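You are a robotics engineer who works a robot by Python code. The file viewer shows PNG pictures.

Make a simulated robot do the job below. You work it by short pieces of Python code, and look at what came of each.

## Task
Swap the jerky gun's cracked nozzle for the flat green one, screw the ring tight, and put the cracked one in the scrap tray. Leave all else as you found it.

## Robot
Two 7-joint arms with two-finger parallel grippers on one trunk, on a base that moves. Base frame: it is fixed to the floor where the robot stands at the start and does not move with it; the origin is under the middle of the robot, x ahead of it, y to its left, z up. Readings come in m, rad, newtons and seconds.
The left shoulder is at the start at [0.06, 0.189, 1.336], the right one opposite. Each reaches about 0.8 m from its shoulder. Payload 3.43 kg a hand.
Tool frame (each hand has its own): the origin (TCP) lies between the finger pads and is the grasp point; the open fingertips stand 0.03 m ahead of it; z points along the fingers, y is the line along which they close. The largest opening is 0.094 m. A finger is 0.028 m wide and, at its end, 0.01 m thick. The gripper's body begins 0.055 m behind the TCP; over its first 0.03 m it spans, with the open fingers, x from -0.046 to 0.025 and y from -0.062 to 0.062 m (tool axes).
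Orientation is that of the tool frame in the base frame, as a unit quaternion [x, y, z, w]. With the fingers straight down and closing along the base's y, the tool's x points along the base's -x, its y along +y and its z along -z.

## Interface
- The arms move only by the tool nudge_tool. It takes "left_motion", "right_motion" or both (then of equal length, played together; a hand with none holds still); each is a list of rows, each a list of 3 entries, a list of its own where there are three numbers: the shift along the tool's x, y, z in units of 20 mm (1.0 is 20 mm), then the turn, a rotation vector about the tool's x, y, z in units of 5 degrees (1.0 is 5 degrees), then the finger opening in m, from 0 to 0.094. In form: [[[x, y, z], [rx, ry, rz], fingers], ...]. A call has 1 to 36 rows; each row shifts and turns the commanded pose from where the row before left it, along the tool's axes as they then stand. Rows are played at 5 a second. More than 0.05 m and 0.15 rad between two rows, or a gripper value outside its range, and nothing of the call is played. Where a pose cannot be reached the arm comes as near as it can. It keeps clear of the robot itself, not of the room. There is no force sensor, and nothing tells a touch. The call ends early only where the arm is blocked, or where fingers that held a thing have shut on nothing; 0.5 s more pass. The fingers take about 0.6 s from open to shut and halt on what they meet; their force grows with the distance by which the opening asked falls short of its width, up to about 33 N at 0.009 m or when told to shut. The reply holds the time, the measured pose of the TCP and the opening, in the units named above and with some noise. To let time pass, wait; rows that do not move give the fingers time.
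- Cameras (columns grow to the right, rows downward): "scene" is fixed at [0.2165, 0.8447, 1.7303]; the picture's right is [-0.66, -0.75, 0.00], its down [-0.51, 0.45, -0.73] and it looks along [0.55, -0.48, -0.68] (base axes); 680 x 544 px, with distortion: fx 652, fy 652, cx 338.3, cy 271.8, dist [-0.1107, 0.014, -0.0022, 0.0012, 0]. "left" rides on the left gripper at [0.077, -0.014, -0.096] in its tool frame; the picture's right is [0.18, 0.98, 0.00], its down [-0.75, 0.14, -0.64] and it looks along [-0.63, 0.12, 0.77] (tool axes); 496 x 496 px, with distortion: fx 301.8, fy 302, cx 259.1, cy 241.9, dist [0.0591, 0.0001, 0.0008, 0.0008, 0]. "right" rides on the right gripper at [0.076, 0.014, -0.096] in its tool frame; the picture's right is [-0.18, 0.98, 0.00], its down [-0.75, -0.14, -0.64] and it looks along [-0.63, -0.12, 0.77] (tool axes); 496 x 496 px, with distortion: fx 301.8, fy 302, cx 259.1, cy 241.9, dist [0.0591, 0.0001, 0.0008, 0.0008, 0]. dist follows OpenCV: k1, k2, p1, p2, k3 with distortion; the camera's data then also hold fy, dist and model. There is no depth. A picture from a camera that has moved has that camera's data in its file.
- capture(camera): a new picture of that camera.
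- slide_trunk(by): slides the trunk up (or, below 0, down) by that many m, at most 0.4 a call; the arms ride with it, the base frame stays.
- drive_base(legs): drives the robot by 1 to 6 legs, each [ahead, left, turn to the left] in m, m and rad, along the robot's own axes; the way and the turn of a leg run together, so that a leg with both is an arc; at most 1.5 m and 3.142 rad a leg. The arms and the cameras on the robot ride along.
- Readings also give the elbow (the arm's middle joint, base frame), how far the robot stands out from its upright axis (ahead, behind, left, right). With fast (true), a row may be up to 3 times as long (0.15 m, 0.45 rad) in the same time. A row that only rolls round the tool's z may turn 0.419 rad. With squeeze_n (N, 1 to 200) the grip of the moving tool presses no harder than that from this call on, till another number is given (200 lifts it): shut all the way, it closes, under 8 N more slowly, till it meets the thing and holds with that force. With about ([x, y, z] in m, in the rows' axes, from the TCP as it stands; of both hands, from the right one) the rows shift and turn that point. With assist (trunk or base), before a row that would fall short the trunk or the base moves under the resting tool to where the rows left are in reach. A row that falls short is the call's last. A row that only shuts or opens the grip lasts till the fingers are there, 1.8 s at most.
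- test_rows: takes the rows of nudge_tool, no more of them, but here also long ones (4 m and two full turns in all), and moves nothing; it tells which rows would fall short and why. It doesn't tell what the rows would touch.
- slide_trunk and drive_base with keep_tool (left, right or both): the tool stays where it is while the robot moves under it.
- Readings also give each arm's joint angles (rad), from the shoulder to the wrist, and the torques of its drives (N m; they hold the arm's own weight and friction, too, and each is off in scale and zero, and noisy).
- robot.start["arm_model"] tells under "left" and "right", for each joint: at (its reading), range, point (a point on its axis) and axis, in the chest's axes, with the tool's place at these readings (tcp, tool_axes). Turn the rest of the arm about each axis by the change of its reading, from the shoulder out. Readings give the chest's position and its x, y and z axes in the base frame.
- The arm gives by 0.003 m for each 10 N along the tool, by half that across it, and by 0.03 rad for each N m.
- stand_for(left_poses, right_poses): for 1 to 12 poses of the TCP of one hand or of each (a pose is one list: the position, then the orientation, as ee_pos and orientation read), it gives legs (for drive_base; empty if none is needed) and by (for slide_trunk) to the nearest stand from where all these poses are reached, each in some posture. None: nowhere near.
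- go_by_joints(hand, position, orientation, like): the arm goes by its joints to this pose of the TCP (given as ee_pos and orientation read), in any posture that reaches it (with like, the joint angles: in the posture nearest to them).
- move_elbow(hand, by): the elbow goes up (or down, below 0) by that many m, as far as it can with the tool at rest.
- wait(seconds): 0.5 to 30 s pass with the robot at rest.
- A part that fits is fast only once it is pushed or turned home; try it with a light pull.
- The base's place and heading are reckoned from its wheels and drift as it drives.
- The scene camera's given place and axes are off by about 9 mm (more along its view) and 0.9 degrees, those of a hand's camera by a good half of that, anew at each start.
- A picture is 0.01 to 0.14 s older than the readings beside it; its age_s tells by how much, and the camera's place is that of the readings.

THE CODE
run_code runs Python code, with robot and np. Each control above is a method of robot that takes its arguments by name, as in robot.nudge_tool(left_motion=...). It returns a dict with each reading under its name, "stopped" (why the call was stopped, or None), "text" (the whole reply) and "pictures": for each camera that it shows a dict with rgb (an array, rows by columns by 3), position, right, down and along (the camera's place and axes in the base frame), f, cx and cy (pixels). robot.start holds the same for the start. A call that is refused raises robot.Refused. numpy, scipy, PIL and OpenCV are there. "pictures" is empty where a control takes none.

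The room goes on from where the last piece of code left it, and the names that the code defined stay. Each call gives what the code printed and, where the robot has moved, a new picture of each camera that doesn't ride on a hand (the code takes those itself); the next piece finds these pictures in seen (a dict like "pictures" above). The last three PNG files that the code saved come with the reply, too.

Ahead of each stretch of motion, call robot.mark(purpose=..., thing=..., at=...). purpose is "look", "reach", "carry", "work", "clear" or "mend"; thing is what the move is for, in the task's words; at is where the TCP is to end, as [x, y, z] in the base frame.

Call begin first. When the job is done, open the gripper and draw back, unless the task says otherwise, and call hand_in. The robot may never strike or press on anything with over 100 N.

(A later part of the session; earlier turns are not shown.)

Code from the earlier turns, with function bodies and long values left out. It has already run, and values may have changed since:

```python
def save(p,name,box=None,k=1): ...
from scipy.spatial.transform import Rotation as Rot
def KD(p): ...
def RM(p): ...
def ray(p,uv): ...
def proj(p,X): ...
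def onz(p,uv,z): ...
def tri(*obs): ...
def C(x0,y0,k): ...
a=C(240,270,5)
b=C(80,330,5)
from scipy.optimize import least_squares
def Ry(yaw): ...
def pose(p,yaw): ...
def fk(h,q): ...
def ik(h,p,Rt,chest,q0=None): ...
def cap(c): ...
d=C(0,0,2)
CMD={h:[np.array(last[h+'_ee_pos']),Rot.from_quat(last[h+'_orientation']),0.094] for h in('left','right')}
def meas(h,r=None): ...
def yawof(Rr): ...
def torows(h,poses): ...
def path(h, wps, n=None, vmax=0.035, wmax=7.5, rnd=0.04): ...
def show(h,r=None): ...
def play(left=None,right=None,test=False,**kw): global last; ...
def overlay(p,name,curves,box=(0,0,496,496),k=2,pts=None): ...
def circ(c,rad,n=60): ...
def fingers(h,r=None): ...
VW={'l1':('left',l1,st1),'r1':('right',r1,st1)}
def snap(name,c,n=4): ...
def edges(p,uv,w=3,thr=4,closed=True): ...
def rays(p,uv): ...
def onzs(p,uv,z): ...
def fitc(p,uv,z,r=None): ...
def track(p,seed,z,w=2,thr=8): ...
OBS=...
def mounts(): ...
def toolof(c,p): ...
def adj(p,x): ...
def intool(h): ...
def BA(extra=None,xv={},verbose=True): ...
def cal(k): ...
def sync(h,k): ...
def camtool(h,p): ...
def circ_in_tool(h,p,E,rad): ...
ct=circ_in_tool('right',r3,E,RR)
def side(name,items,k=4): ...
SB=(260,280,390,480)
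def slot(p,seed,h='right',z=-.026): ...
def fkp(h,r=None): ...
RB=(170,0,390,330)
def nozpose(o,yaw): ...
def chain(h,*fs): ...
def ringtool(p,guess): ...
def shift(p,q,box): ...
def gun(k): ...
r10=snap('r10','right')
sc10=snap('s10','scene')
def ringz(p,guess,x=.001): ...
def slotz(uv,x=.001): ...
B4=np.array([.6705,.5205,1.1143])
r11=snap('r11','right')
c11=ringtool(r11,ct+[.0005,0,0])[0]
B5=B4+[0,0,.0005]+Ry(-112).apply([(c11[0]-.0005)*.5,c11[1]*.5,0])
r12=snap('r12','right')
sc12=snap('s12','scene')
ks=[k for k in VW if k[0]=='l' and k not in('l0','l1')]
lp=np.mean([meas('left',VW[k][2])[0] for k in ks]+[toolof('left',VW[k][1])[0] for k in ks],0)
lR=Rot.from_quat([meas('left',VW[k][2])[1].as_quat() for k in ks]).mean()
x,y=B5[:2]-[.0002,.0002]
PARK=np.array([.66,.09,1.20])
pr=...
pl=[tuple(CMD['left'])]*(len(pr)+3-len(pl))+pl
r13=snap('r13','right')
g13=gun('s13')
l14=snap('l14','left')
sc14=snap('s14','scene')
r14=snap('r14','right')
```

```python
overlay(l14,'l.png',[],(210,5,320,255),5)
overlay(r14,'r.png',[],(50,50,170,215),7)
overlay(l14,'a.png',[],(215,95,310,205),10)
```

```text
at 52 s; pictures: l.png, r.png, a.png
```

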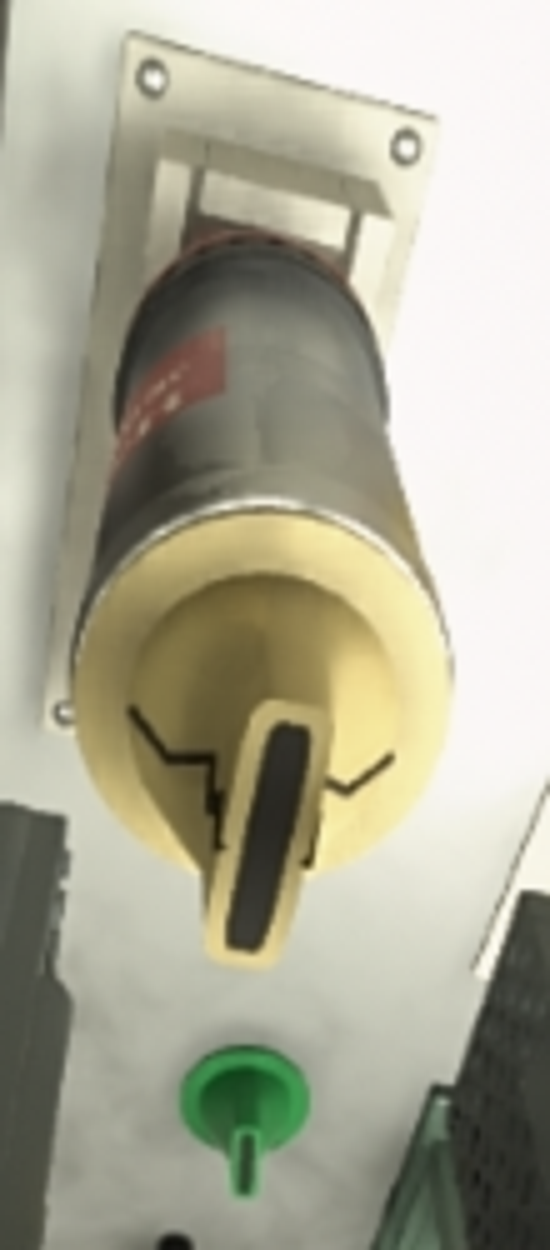

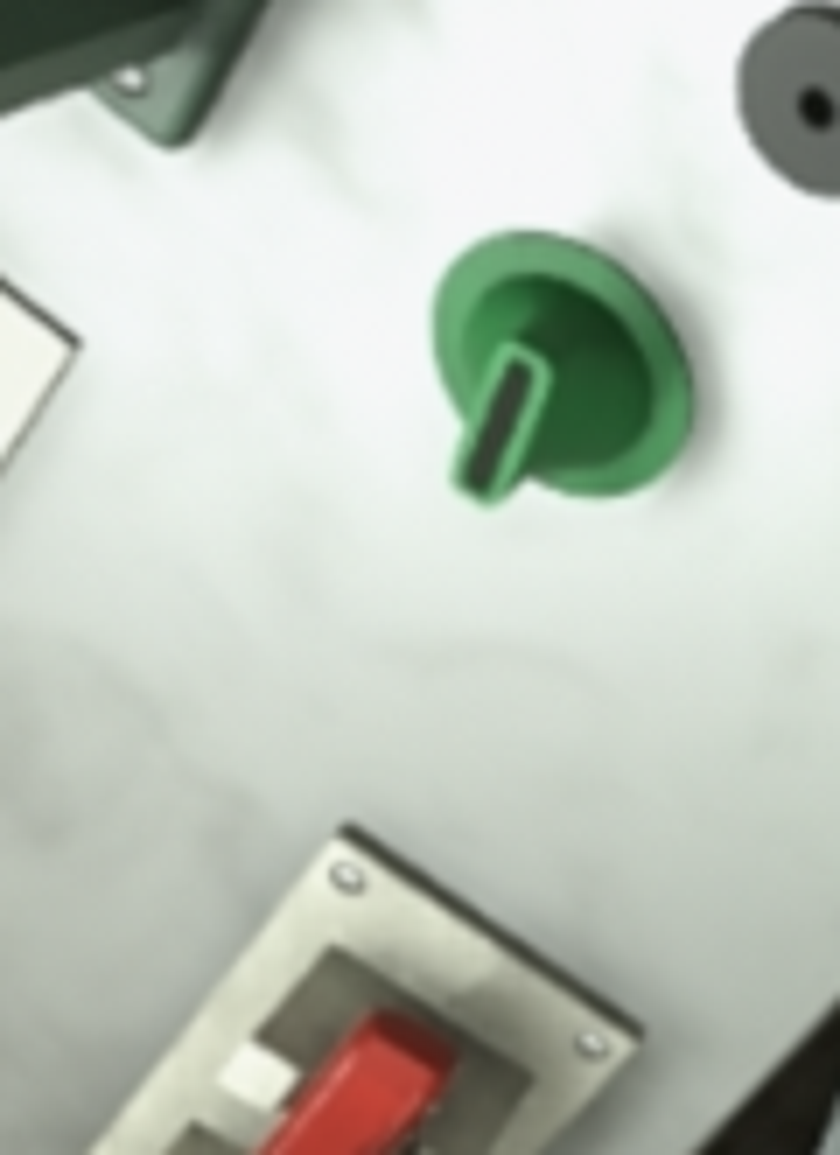

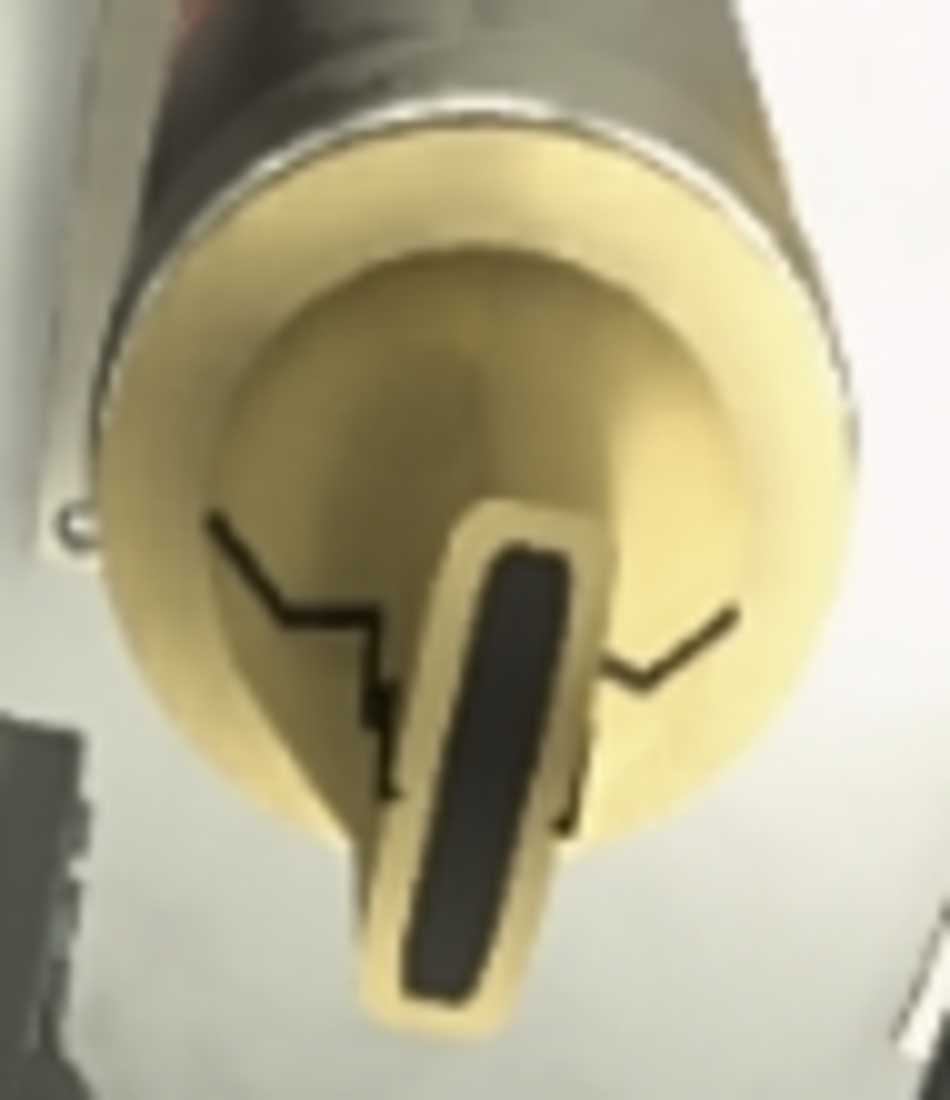

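```python
g1=C(210,5,5);g2=C(50,50,7);g3=C(215,95,10)
OBS['l14']=dict(FL=g1(152,78),BL=g1(405,147),FR=g3(80,527),g=g1(245,1099),gt=g1(246,1162),hL=d(761,234),t3=g1(441,1105),knob=d(488,535))
OBS['r14']=dict(BR=g2(346,877),FR=g2(591,1044),g=g2(559,364),gt=g2(499,425),t1=g2(129,78),knob=g2(816,107))
OBS['s1']['knob']=a(942,185);OBS['r1']['knob']=d(336,301)
OBS['r4']=dict(FL=d(453,86),BL=d(579,52),hL=d(896,128),hR=d(843,379),t2=d(924,448))
CAL=BA()
q=cal('l14')
for z in(1.1323,):
    u,v=onz(q,g3(533,545),z),onz(q,g3(437,1002),z);print((u+v)/2,np.degrees(np.arctan2(*(u-v)[1::-1])),np.linalg.norm(u-v))
    print('thick',np.linalg.norm(onz(q,g3(397,770),z)-onz(q,g3(565,795),z)))
for z in (1.096,1.098,1.100):
    c,rad,E=track(q,[g3(100,480),g3(480,127),g3(853,490),g3(250,795),g3(700,790)],z,w=1.2,thr=3);print(c,rad,len(E))
q=cal('r14');z=CAL['pgt'][2]
u,v=onz(q,g2(522,360),z),onz(q,g2(476,492),z);print((u+v)/2,np.degrees(np.arctan2(*(v-u)[1::-1])),np.linalg.norm(u-v))
print(track(q,[g2(434,320),g2(530,232),g2(688,400),g2(600,495)],CAL['pg'][2],w=1)[:2])
print('tray',[onz(cal('s1'),uv,.855) for uv in(b(405,300),b(640,122),b(828,265),b(590,468))])
print('shelf',[onz(cal('s1'),uv,.825) for uv in(b(0,530),b(790,0))],tri((cal('s1'),(65,386)),(cal('l1'),d(528,484))))
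```

```text
left [-0.0035 -0.0022 -0.0018 -0.0077  0.0043  0.0086] [0.2927 0.532  0.9457 1.5976 1.753  1.4765]
right [-0.0023 -0.004   0.0036 -0.0015 -0.0062 -0.0044] [0.2028 0.5197 0.9011 1.3699 1.212  1.4027]
scene [ 0.0045  0.0013 -0.0185 -0.0041 -0.0112 -0.006 ] [1.598  1.8087 2.641  2.3312 2.2101 2.4565]
pBL [0.6999 0.5604 0.8293] [0.5191 0.594  1.9644]
pBR [0.7109 0.4004 0.8286] [0.5432 0.6119 1.6034]
pFL [0.6362 0.5558 0.829 ] [0.4651 0.5434 1.6145]
pFR [0.6471 0.3966 0.828 ] [0.5172 0.5874 1.5349]
pc1 [0.6878 0.5216 1.1033] [0.3841 0.7004 1.3738]
pc2 [0.6826 0.5178 1.1093] [0.3965 0.6824 1.2754]
pc3 [0.6767 0.5212 1.1144] [0.415  0.6388 1.2214]
pc4 [0.6767 0.5169 1.1203] [0.402  0.6341 1.1607]
pc5 [0.676  0.5225 1.127 ] [0.3989 0.59   1.1181]
pg [0.7442 0.2648 0.8251] [0.6678 0.7209 1.5617]
pgt [0.7437 0.265  0.863 ] [0.6338 0.6872 1.4352]
phL [0.8624 0.5023 0.8228] [1.1813 0.7391 2.2564]
phR [0.8676 0.3514 0.823 ] [1.1044 1.1177 2.2646]
pknob [0.7379 0.1781 0.8571] [0.6706 0.7454 1.5027]
porange [0.7994 0.7078 0.8708] [0.9809 0.871  1.8604]
pslot [0.6701 0.5206 1.1322] [0.3473 0.4208 0.9596]
pt1 [0.8217 0.281  0.8301] [0.7268 0.7238 1.5332]
pt2 [0.9316 0.289  0.8307] [1.6126 1.3901 2.3754]
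pt3 [ 0.9526 -0.0241  0.5945] [23.2458 24.1091 45.8771]
pwhite [0.8771 0.7593 0.8641] [3.8425 1.0683 5.62  ]
ring [0.6704 0.5197 1.101  0.0293] [0.3063 0.3789 0.9398 0.0958]
fing [0.0135 0.0474 0.0297] [0.2022 0.2727 0.6936]
scr [ 0.0232  0.0218  0.0398 -0.0633] [0.6603 0.2663 0.49   0.9213]
{'left': 1.2, 'right': 0.99, 'scene': 0.91, 'vl1': 0.4, 'ol1': 0.41, 'el1': 0.3, 'vl14': 0.64, 'ol14': 24.82, 'vr1': 0.65, 'or1': 0.86, 'er1': 0.24, 'vr14': 0.38, 'or14': 0.36, 'vr2': 0.65, 'or2': 0.55, 'er2': 0.45, 'vr3': 0.66, 'or3': 0.52, 'er3': 1.09, 'vr4': 0.56, 'or4': 0.52, 'vs1': 0.07, 'os1': 10.92, 'es1': 0.26, 'fright': 0.58, 'fleft': 0.44, 'fp': 0.45}
[0.6686 0.5187 1.1323] 95.7283383035925 0.028511818182497206
thick 0.009640093959573588
[0.6688 0.5185 1.096 ] 0.024573546743725062 63
[0.6686 0.5193 1.098 ] 0.024318533555155987 63
[0.6683 0.5201 1.1   ] 0.024063517999652895 63
[0.7442 0.2656 0.863 ] 105.58784823785899 0.02882696316442924
(array([0.7442, 0.2657, 0.8251]), np.float64(0.025059902213326508))
tray [array([0.8956, 0.6588, 0.855 ]), array([0.9104, 0.5555, 0.855 ]), array([0.8158, 0.5402, 0.855 ]), array([0.7981, 0.6459, 0.855 ])]
shelf [array([0.9228, 0.8055, 0.825 ]), array([0.9483, 0.4699, 0.825 ])] (array([0.9292, 0.7908, 0.9428]), [0.0005, 0.0005])
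at 52 s; pictures: none, as the robot has not moved
```

```python
OBS['l14']['t1']=OBS['l14'].pop('t3')
CAL=BA(verbose=False)
for k in('left','right','scene','pg','pgt','pslot','ring','vl14'):print(k,CAL[k])
q=cal('l14');z=CAL['pslot'][2]
u,v=onz(q,g3(533,545),z),onz(q,g3(437,1002),z);top=(u+v)/2;an=np.degrees(np.arctan2(*(u-v)[1::-1]));print(top,an)
sync('left','l14')
N0=np.r_[top[:2],z+.030-.011];NY=an-180
assert abs(NY+84)<4 and np.linalg.norm(N0[:2]-[.669,.519])<.003
robot.mark(purpose='reach',thing='cracked nozzle',at=[float(x) for x in N0])
play(left=chain('left',path('left',[(N0,NY,.026)],n=5),[(N0,Ry(NY),0)]),squeeze_n=15)
l15=snap('l15','left');sc15=snap('s15','scene');print(gun('s15'),fkp('left'))
overlay(l15,'l.png',[],(170,80,360,290),5);save(sc15,'a.png',(250,260,360,400),7)
```

```text
left [-0.0032 -0.0023 -0.0017 -0.0081  0.0028  0.0084]
right [-0.0024 -0.0041  0.0036 -0.0028 -0.0058 -0.0042]
scene [ 0.0025  0.0043 -0.0187 -0.0008 -0.009  -0.0055]
pg [0.7438 0.2649 0.8267]
pgt [0.7434 0.265  0.8643]
pslot [0.67   0.5206 1.1321]
ring [0.6703 0.5197 1.101  0.0293]
vl14 [ 0.0004 -0.     -0.0004 -0.0002  0.0021  0.0005]
[0.6687 0.5186 1.1321] 95.68831530594552
sync [0.6685 0.5187 1.1904] -84.16761633682088 [ 0.0012  0.0062 -1.    ]
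left t 54.8 stop None pos [0.6693 0.5189 1.1525] err [0.6434 0.3479 1.3854] yaw -84.08 cmd -84.31 z [-0.0024 -0.0086 -1.    ] gap 0.0101 
  q [-0.061, 0.276, 0.305, 2.248, 0.024, 0.314, -1.435] tau [-0.34, -7.67, -5.88, -2.3, 0.05, 0.08, -0.02] chest [0.3354, 0.3466, 1.3382]
[array([ 0.62, -0.03]), array([ 0.24, -0.02]), array([-0.1, -0.4]), array([-0.01,  0.02])] [0.6685 0.5178 1.1535]
at 55 s; pictures: scene, l.png, a.png
```

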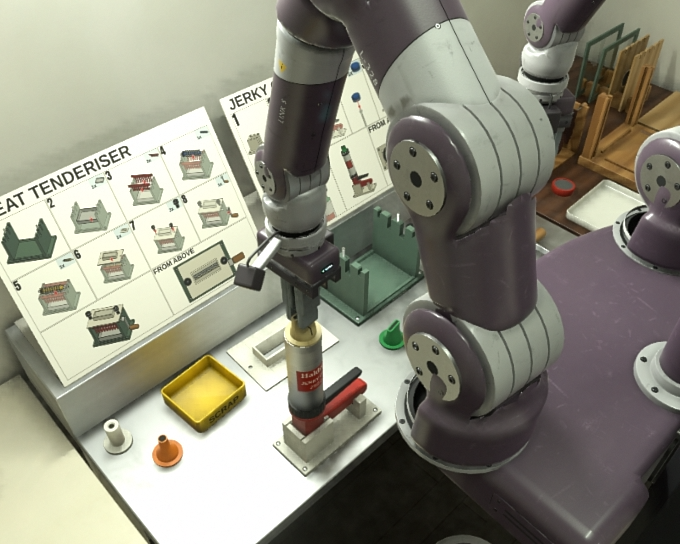

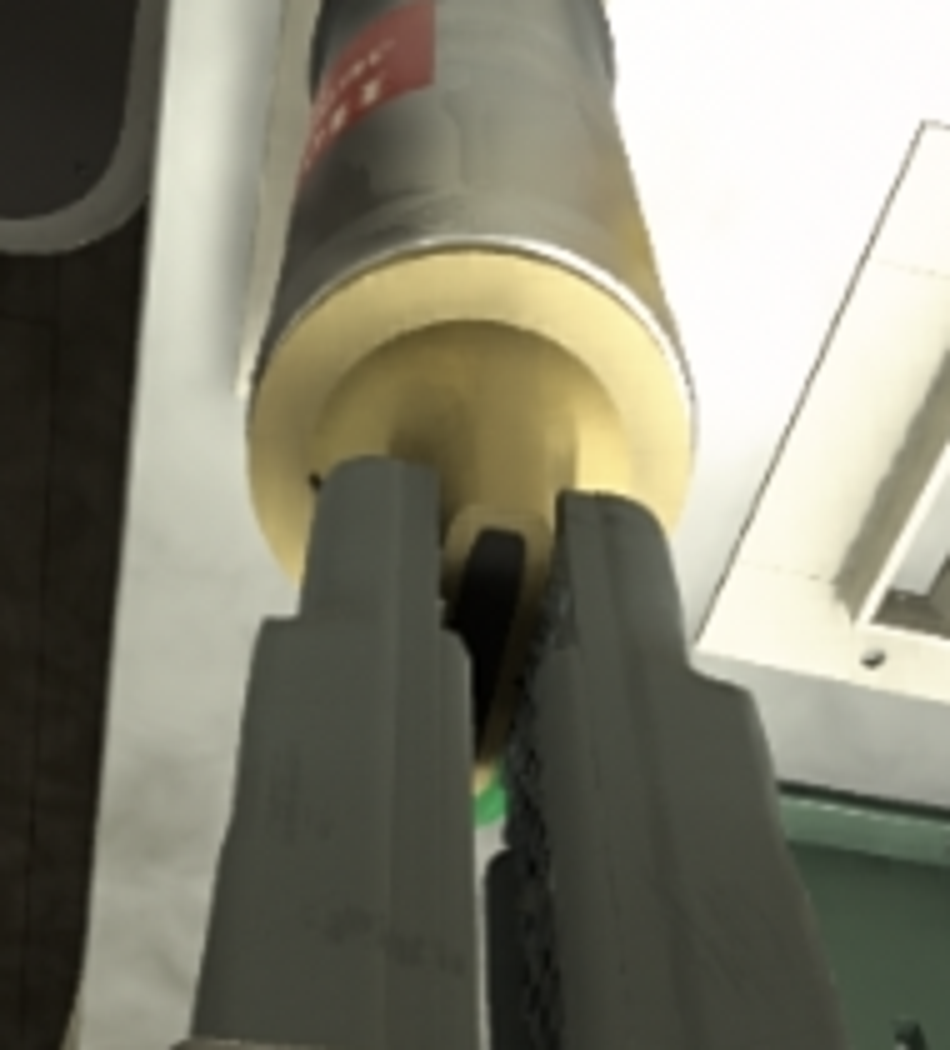

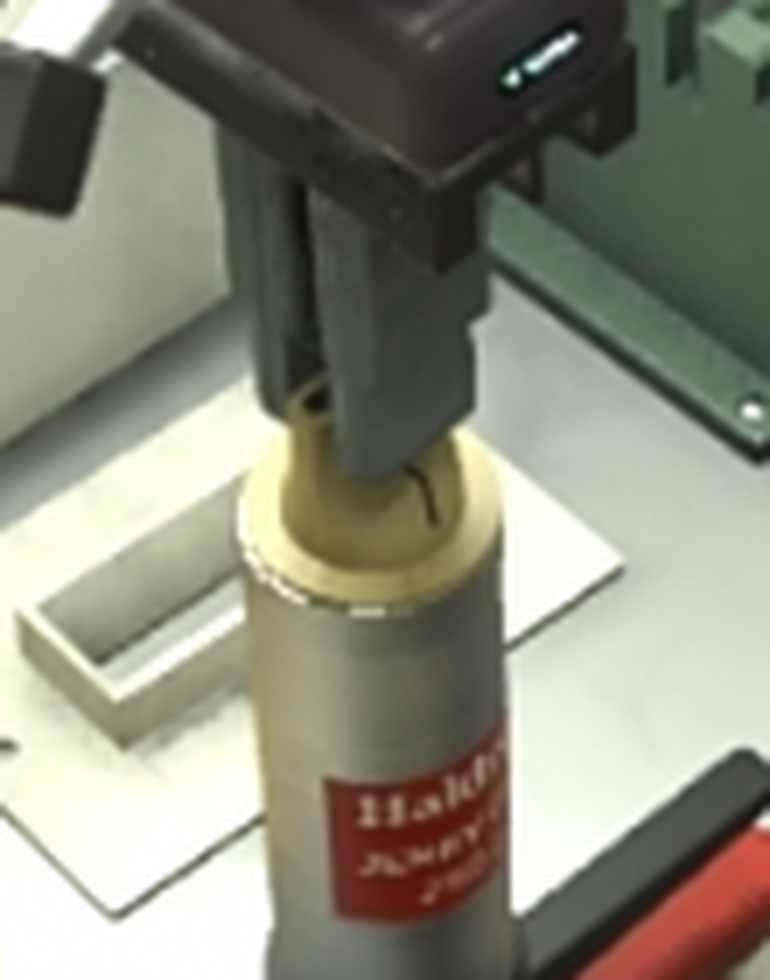

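```python
TR=np.array([.851,.600,.893])
robot.mark(purpose='carry',thing='cracked nozzle',at=[float(x) for x in TR])
play(left=[(N0+[dx,dy,dz],Ry(NY),0) for dx,dy,dz in[(0,0,.003),(0,0,.009),(0,0,.018),(.006,.003,.028),(.025,.014,.032),(.05,.028,.032),(.065,.036,.031)]])
l16=snap('l16','left');sc16=snap('s16','scene');r16=snap('r16','right');print(gun('s16'))
overlay(l16,'l.png',[],(80,80,360,290),5);save(sc16,'a.png',(210,240,360,400),7)
```

```text
left t 56.8 stop None pos [0.7362 0.5556 1.1826] err [2.5434 1.0479 0.4854] yaw -84.16 cmd -84.31 z [-0.0025 -0.0058 -1.    ] gap 0.0101 
  q [0.058, 0.368, 0.202, 2.025, 0.012, 0.55, -1.541] tau [-0.92, -10.53, -7.25, -3.38, -0.06, -0.11, 0.07] chest [0.3354, 0.3468, 1.3381]
[array([ 0.53, -0.09]), array([ 0.21, -0.12]), array([-0.13, -0.41]), array([0.13, 0.15])]
at 57 s; pictures: scene, l.png, a.png
```

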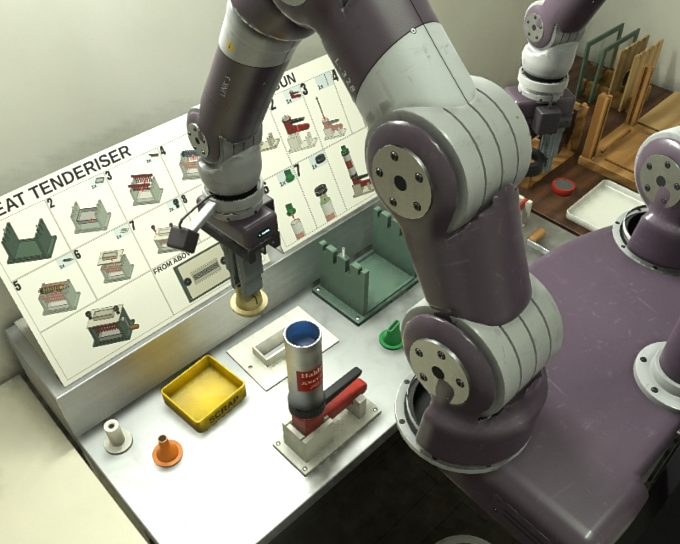

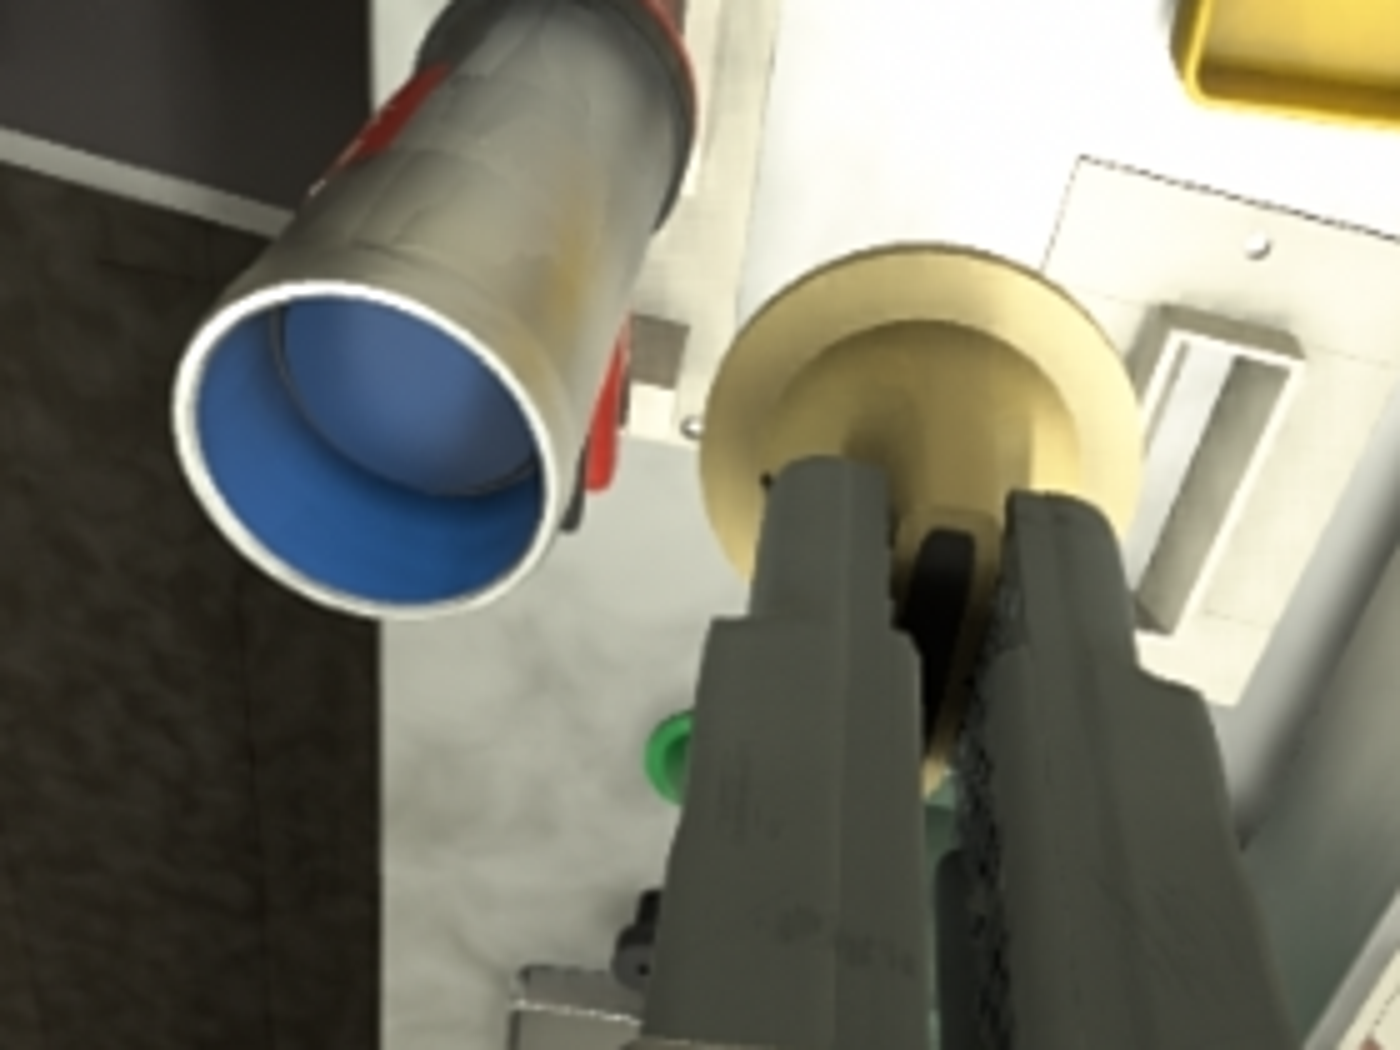

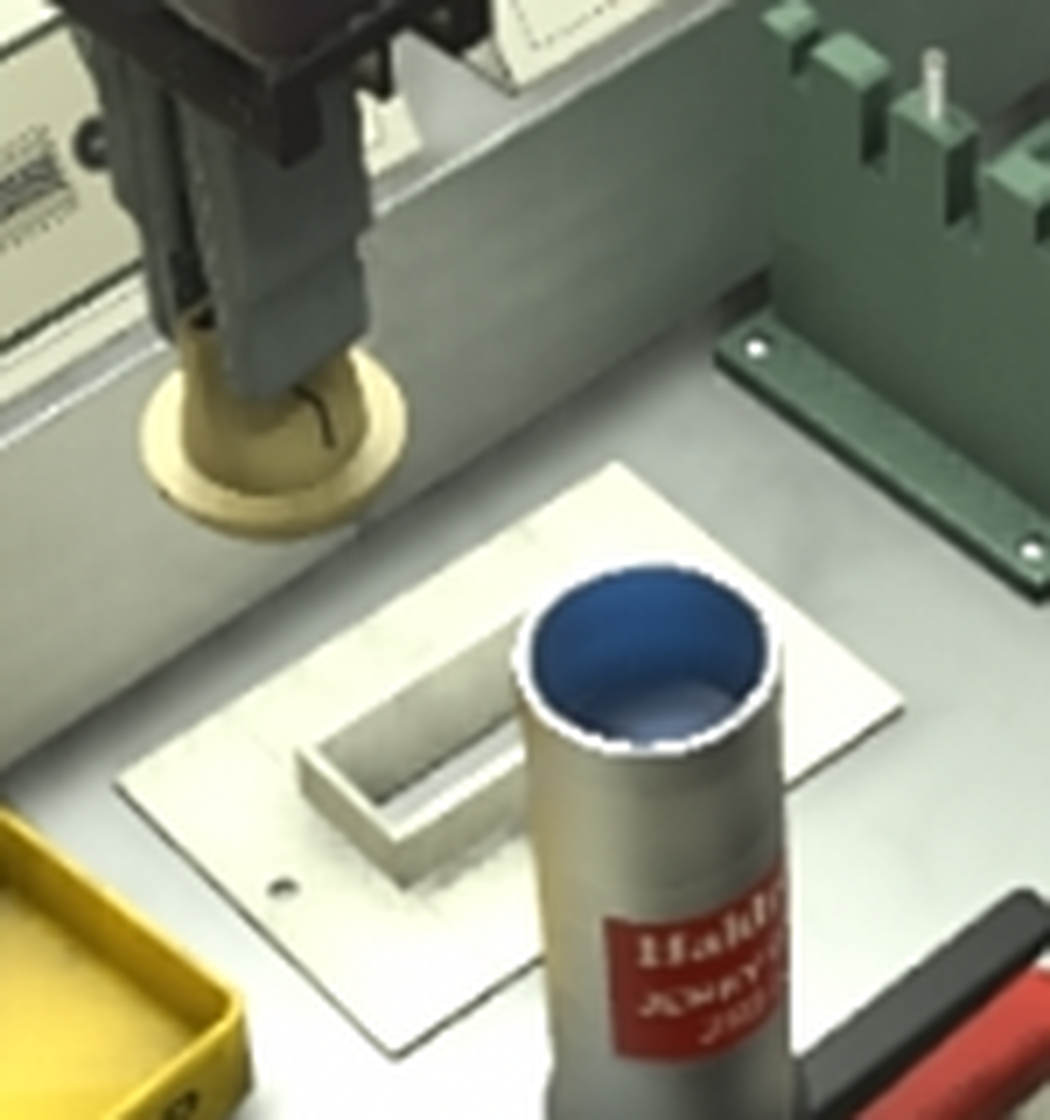

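```python
g4=C(80,80,5)
for z in(1.094,1.096):print(track(cal('l16'),[g4(198,400),g4(320,295),g4(543,490),g4(420,604)],z,w=1.2)[:2])
TR=np.array([.851,.600,.8865])
pp=path('left',[([.825,.592,1.11],-82,0),([.851,.600,.99],-81,0),(TR+[0,0,.008],-81,0)],vmax=.036)+[(TR+[0,0,.003],Ry(-81),0),(TR,Ry(-81),0)]
t=robot.test_rows(left_motion=torows('left',pp))['text'];print(t)
assert 'every row' in t
robot.mark(purpose='carry',thing='cracked nozzle',at=[float(x) for x in TR])
play(left=pp)
l17=snap('l17','left');sc17=snap('s17','scene');r17=snap('r17','right')
save(l17,'l.png',None,2);save(sc17,'a.png',(130,300,290,450),6)
```

```text
(array([0.6696, 0.5204, 1.094 ]), np.float64(0.02261209721303969))
(array([0.67  , 0.5216, 1.096 ]), np.float64(0.02236992978333793))
every row is in reach
left t 60.4 stop None pos [0.851  0.5991 0.8902] err [ 0.  -0.9  3.7] yaw -80.76 cmd -81.0 z [ 0.0043 -0.0011 -1.    ] gap 0.01 
  q [0.134, 1.407, 0.194, 1.105, 0.005, 0.433, -1.553] tau [-0.86, -14.69, -7.2, -2.46, 0.06, -0.21, 0.03] chest [0.3358, 0.3469, 1.3382]
at 60 s; pictures: scene, l.png, a.png
```

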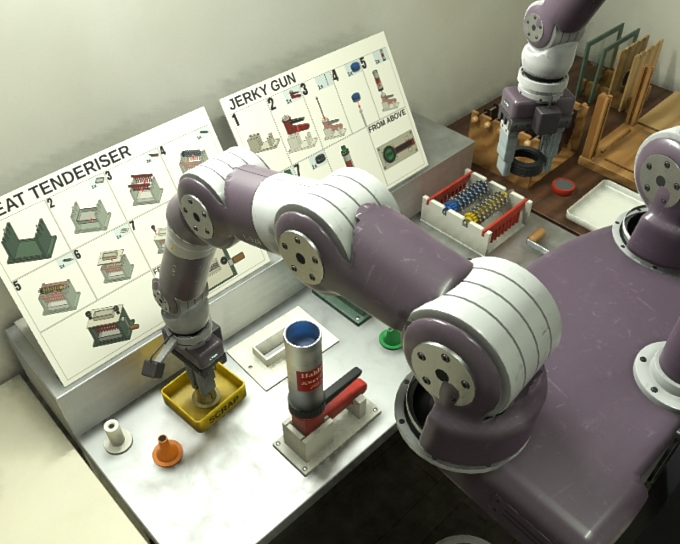

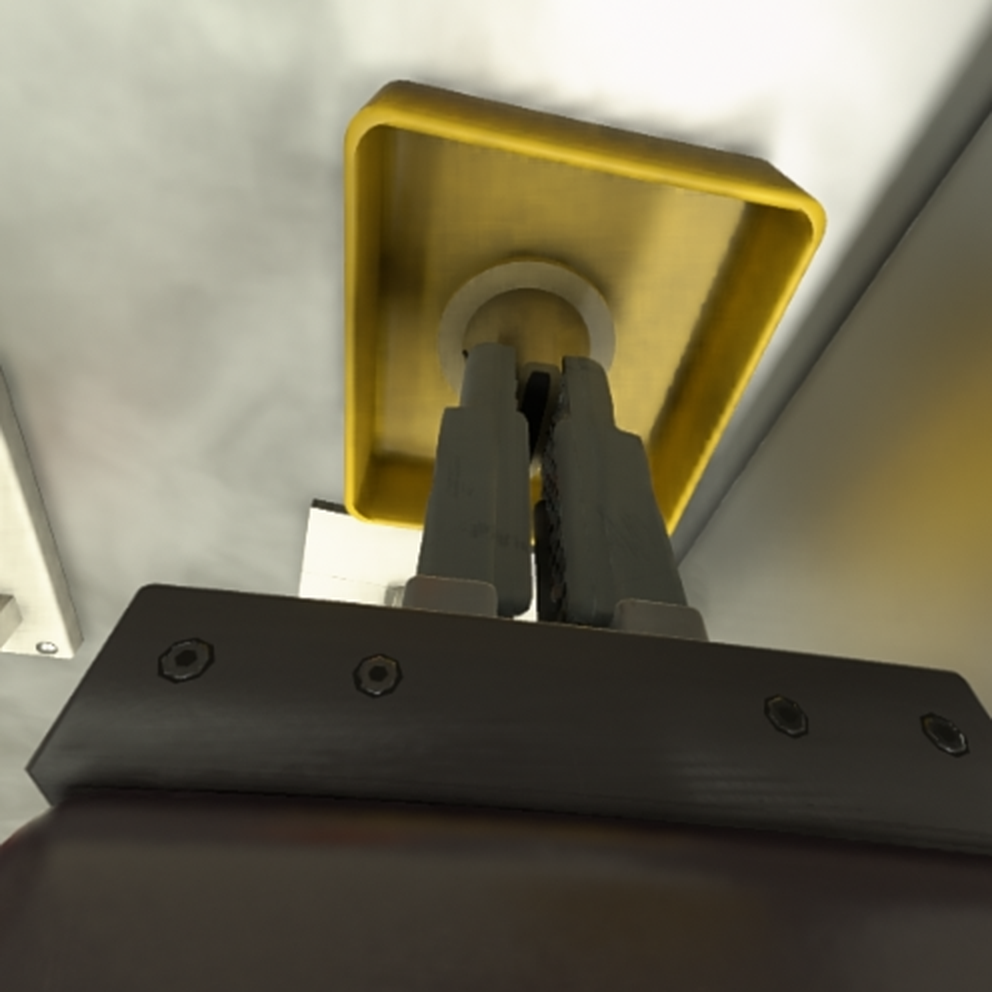

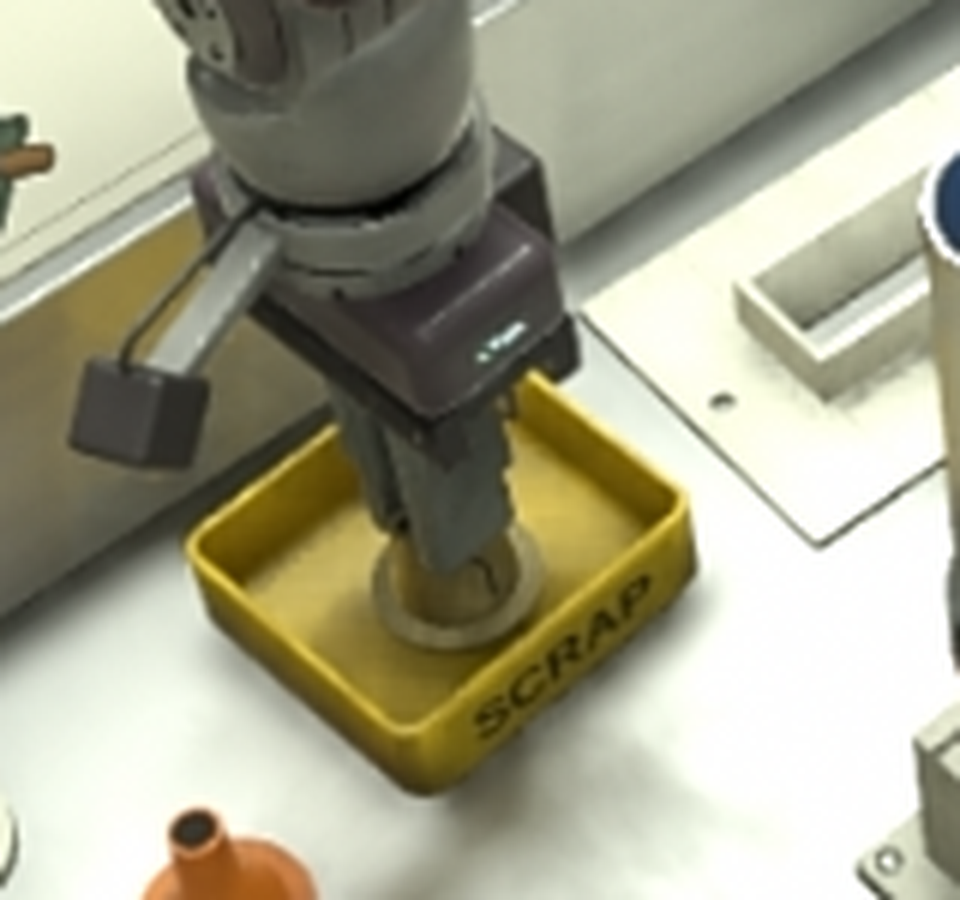

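```python
GT=CAL['pgt'].copy();GY=105.3-180
pp=chain('left',[(TR+[0,0,.001],Ry(-81),.028)],lambda:path('left',[([.848,.597,.955],-81,.03),([.815,.50,1.0],-79,.03),([.765,.33,.99],-76,.034),([GT[0],GT[1],.955],GY,.034),([GT[0],GT[1],.92],GY,.034)],vmax=.04))
t=robot.test_rows(left_motion=torows('left',pp))['text'];print(len(pp),t)
assert 'every row' in t
robot.mark(purpose='reach',thing='flat green nozzle',at=[float(GT[0]),float(GT[1]),.884])
play(left=pp)
l18=snap('l18','left');sc18=snap('s18','scene');r18=snap('r18','right')
overlay(l18,'l.png',[],(190,90,340,230),7);overlay(r18,'r.png',[],(20,30,220,230),5);save(l18,'a.png',None,2)
```

```text
15 every row is in reach
left t 64.1 stop None pos [0.7452 0.2657 0.9219] err [1.8182 0.6575 1.9   ] yaw -74.73 cmd -74.7 z [-0.0012 -0.0016 -1.    ] gap 0.0342 
  q [-0.66, 1.269, 0.202, 1.309, 0.002, 0.358, -0.651] tau [-0.81, -16.73, -7.85, -2.5, 0.09, -0.11, -0.01] chest [0.3362, 0.3451, 1.3388]
at 64 s; pictures: scene, l.png, r.png, a.png
```

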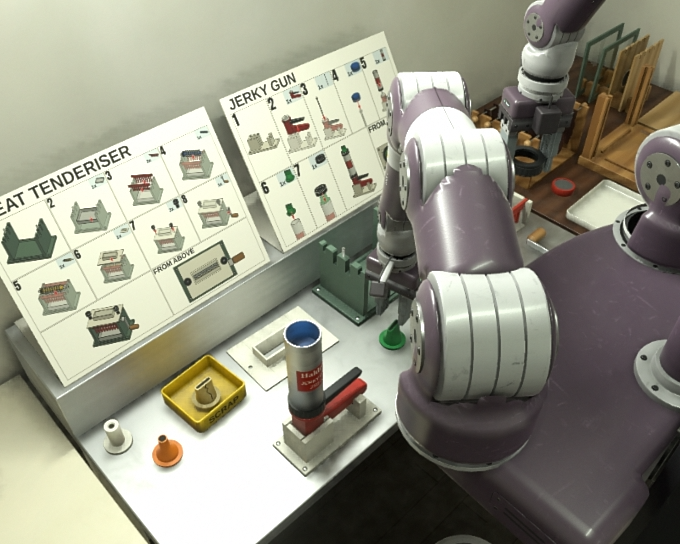

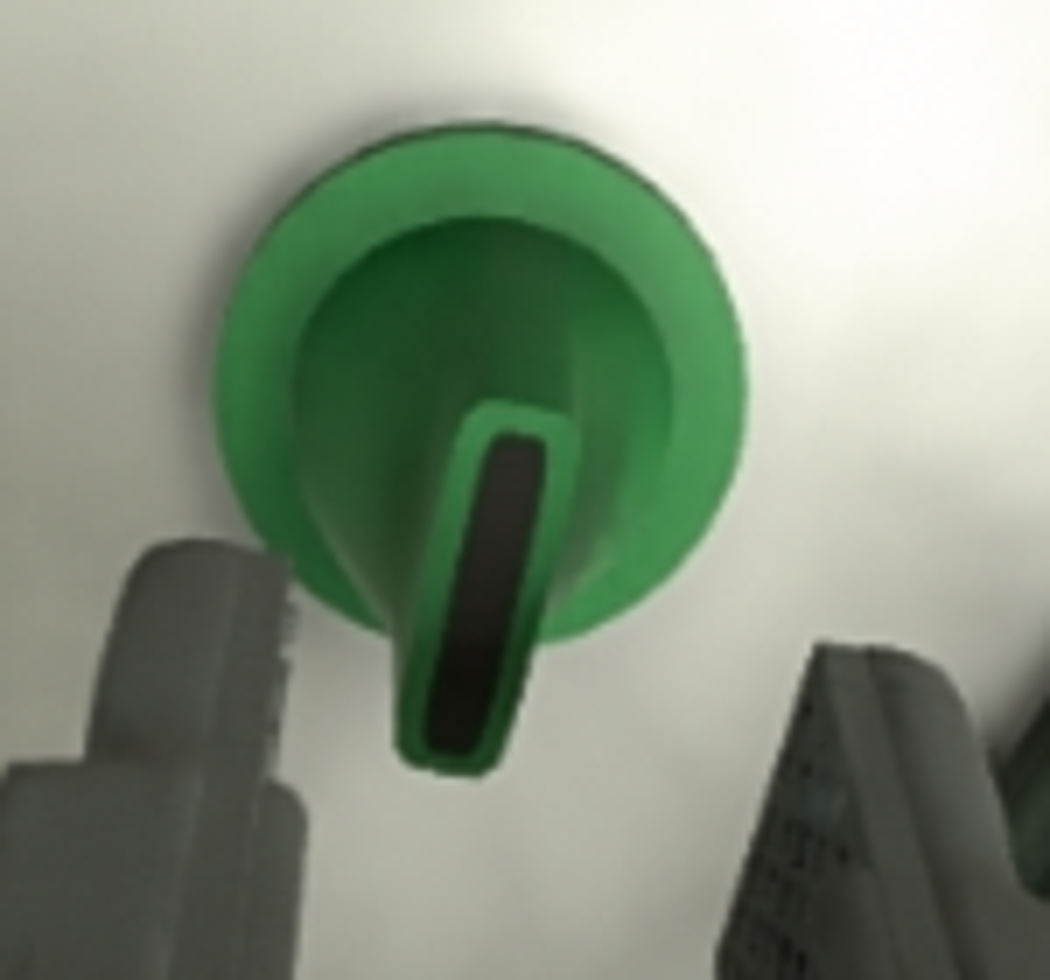

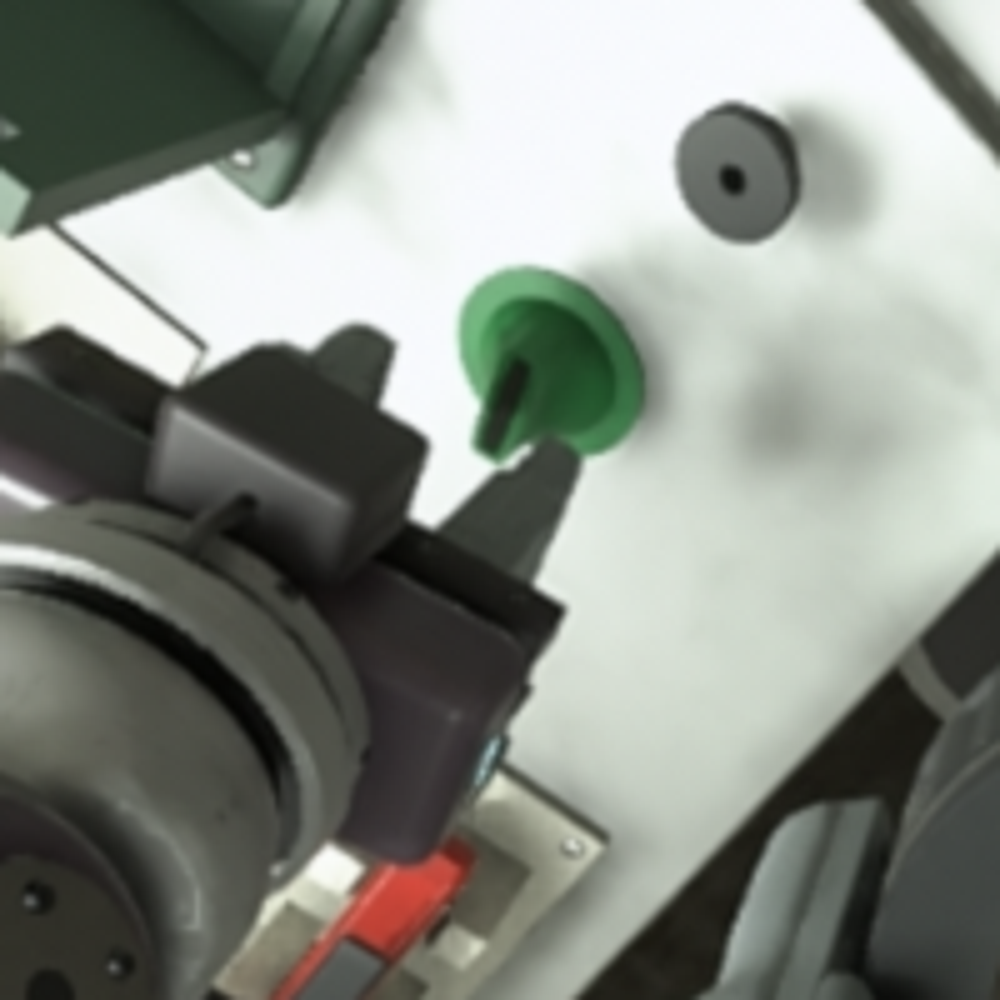

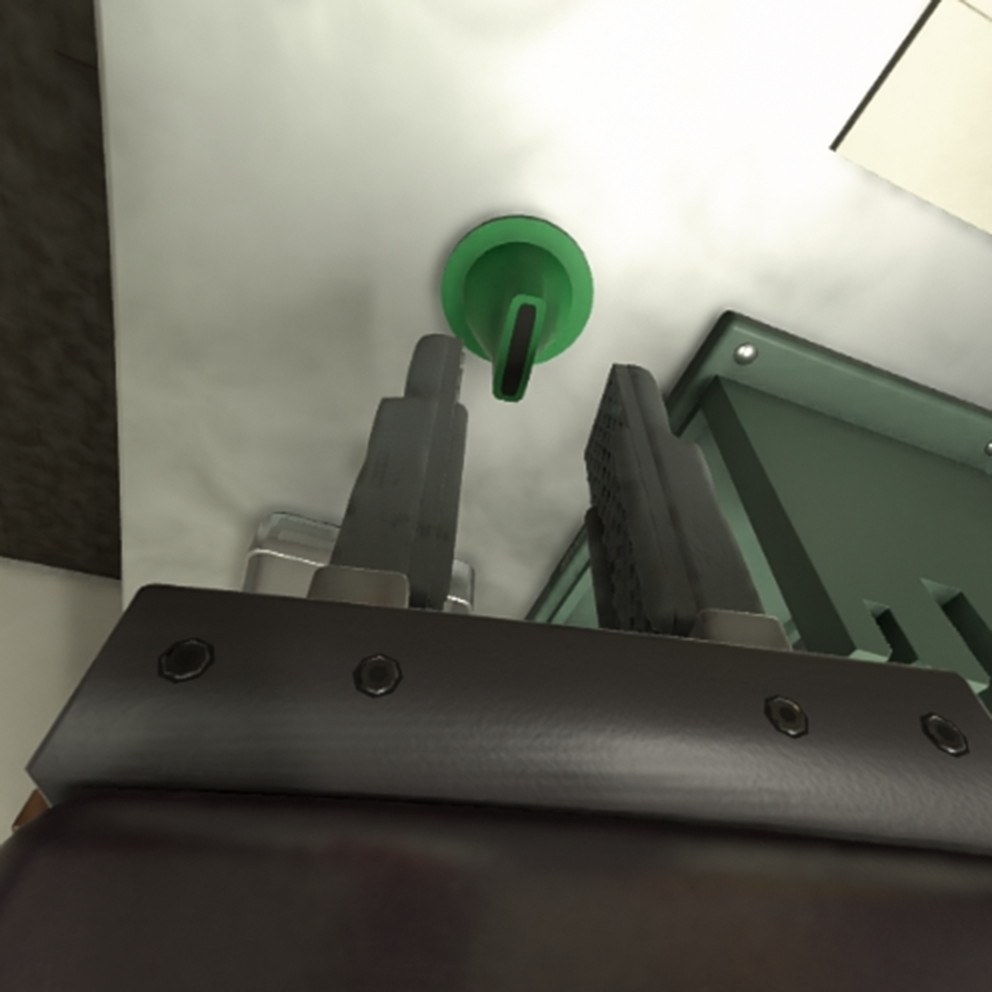

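```python
g5=C(190,90,7);g6=C(170,80,5);RF=.0244
def flange(p,seed,z):
    q=camtool('left',p);c,rad,E=track(q,seed,z,w=1.0,thr=3);return circ_in_tool('left',p,E,RF),E
F15,E=flange(l15,[g6(250,440),g6(475,250),g6(690,440),g6(290,570),g6(675,525)],.055);print('cracked in hand',F15)
F14,E=flange(l14,[g3(100,480),g3(480,127),g3(853,490),g3(250,795),g3(700,790)],.093);print('cracked before',F14)
F18,E=flange(l18,[g5(216,390),g5(480,130),g5(747,390),g5(340,615),g5(640,612)],.093);print('green',F18)
q=camtool('left',l18)
for z in(.056,.058,.06):
    u,v=onz(q,g5(521,432),z),onz(q,g5(449,757),z);print((u+v)/2,np.degrees(np.arctan2(*(u-v)[1::-1])),np.linalg.norm(u-v))
print(tri((cal('l18'),g5(481,608)),(cal('r14'),OBS['r14']['gt']),(cal('r1'),OBS['r1']['gt'])),toolof('left',l18)[0])
overlay(q,'l.png',[circ(F18,RF),circ(F18,.0172)],(190,90,340,230),7,E)
```

```text
cracked in hand [ 0.0009 -0.      0.0538]
cracked before [ 0.0545 -0.0159 -0.0974]
green [ 0.055  -0.0225 -0.0974]
[-0.0013 -0.0023  0.056 ] 1.126812926802816 0.02912539948789188
[-0.0024 -0.0021  0.058 ] 1.1268129268028122 0.029505171324632845
[-0.0034 -0.0019  0.06  ] 1.1268129268028222 0.029884943161373797
(array([0.7426, 0.2641, 0.8654]), [0.0013, 0.0012, 0.0013]) [0.744  0.2649 0.9207]
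at 64 s; pictures: l.png
```

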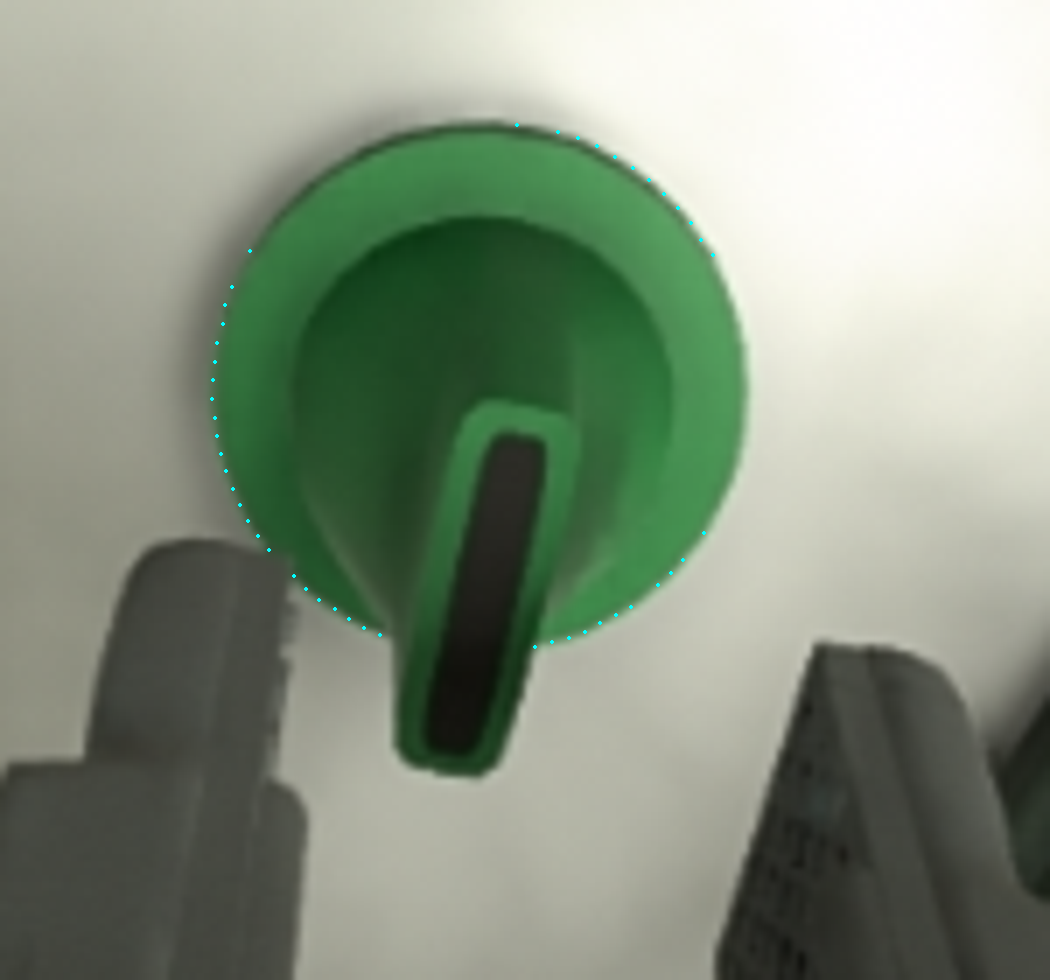

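```python
def circ_in_tool(h,p,E,rad,x0=(0,0,.01)):
    q=camtool(h,p)
    o=least_squares(lambda v:(np.linalg.norm(onzs(q,E,v[2])[:,:2]-v[:2],axis=1)-rad)*1000,x0,loss='cauchy',f_scale=.25,x_scale=1e-3);return o.x
def flange(p,seed,z):
    q=camtool('left',p);c,rad,E=track(q,seed,z,w=1.0,thr=3);return circ_in_tool('left',p,E,RF,c),E
F14,E=flange(l14,[g3(100,480),g3(480,127),g3(853,490),g3(250,795),g3(700,790)],.093);print('cracked before',F14)
F18,E=flange(l18,[g5(216,390),g5(480,130),g5(747,390),g5(340,615),g5(640,612)],.093);print('green',F18)
GY2=GY-1.1
N1=CMD['left'][0]+Ry(GY).apply([-.0009,-.0021,.055-.0198]);print(N1)
robot.mark(purpose='reach',thing='flat green nozzle',at=[float(x) for x in N1])
play(left=chain('left',path('left',[(N1,GY2,.026)],n=5),[(N1,Ry(GY2),0)]),squeeze_n=15)
l19=snap('l19','left');sc19=snap('s19','scene')
side('l.png',[(l19,(200,100,330,260)),(l15,(200,100,330,260))],5)
```

```text
cracked before [-0.0002 -0.0001  0.0929]
green [ 0.0008 -0.0026  0.0882]
[0.7416 0.2636 0.8848]
left t 66.9 stop None pos [0.739  0.2624 0.8865] err [-2.5937 -1.2203  1.7   ] yaw -75.78 cmd -75.8 z [ 0.0016 -0.0012 -1.    ] gap 0.0 
  q [-0.674, 1.379, 0.197, 1.213, -0.002, 0.349, -0.654] tau [-0.36, -15.48, -8.05, -2.74, 0.04, -0.01, 0.0] chest [0.3359, 0.345, 1.3388]
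at 67 s; pictures: scene, l.png
```

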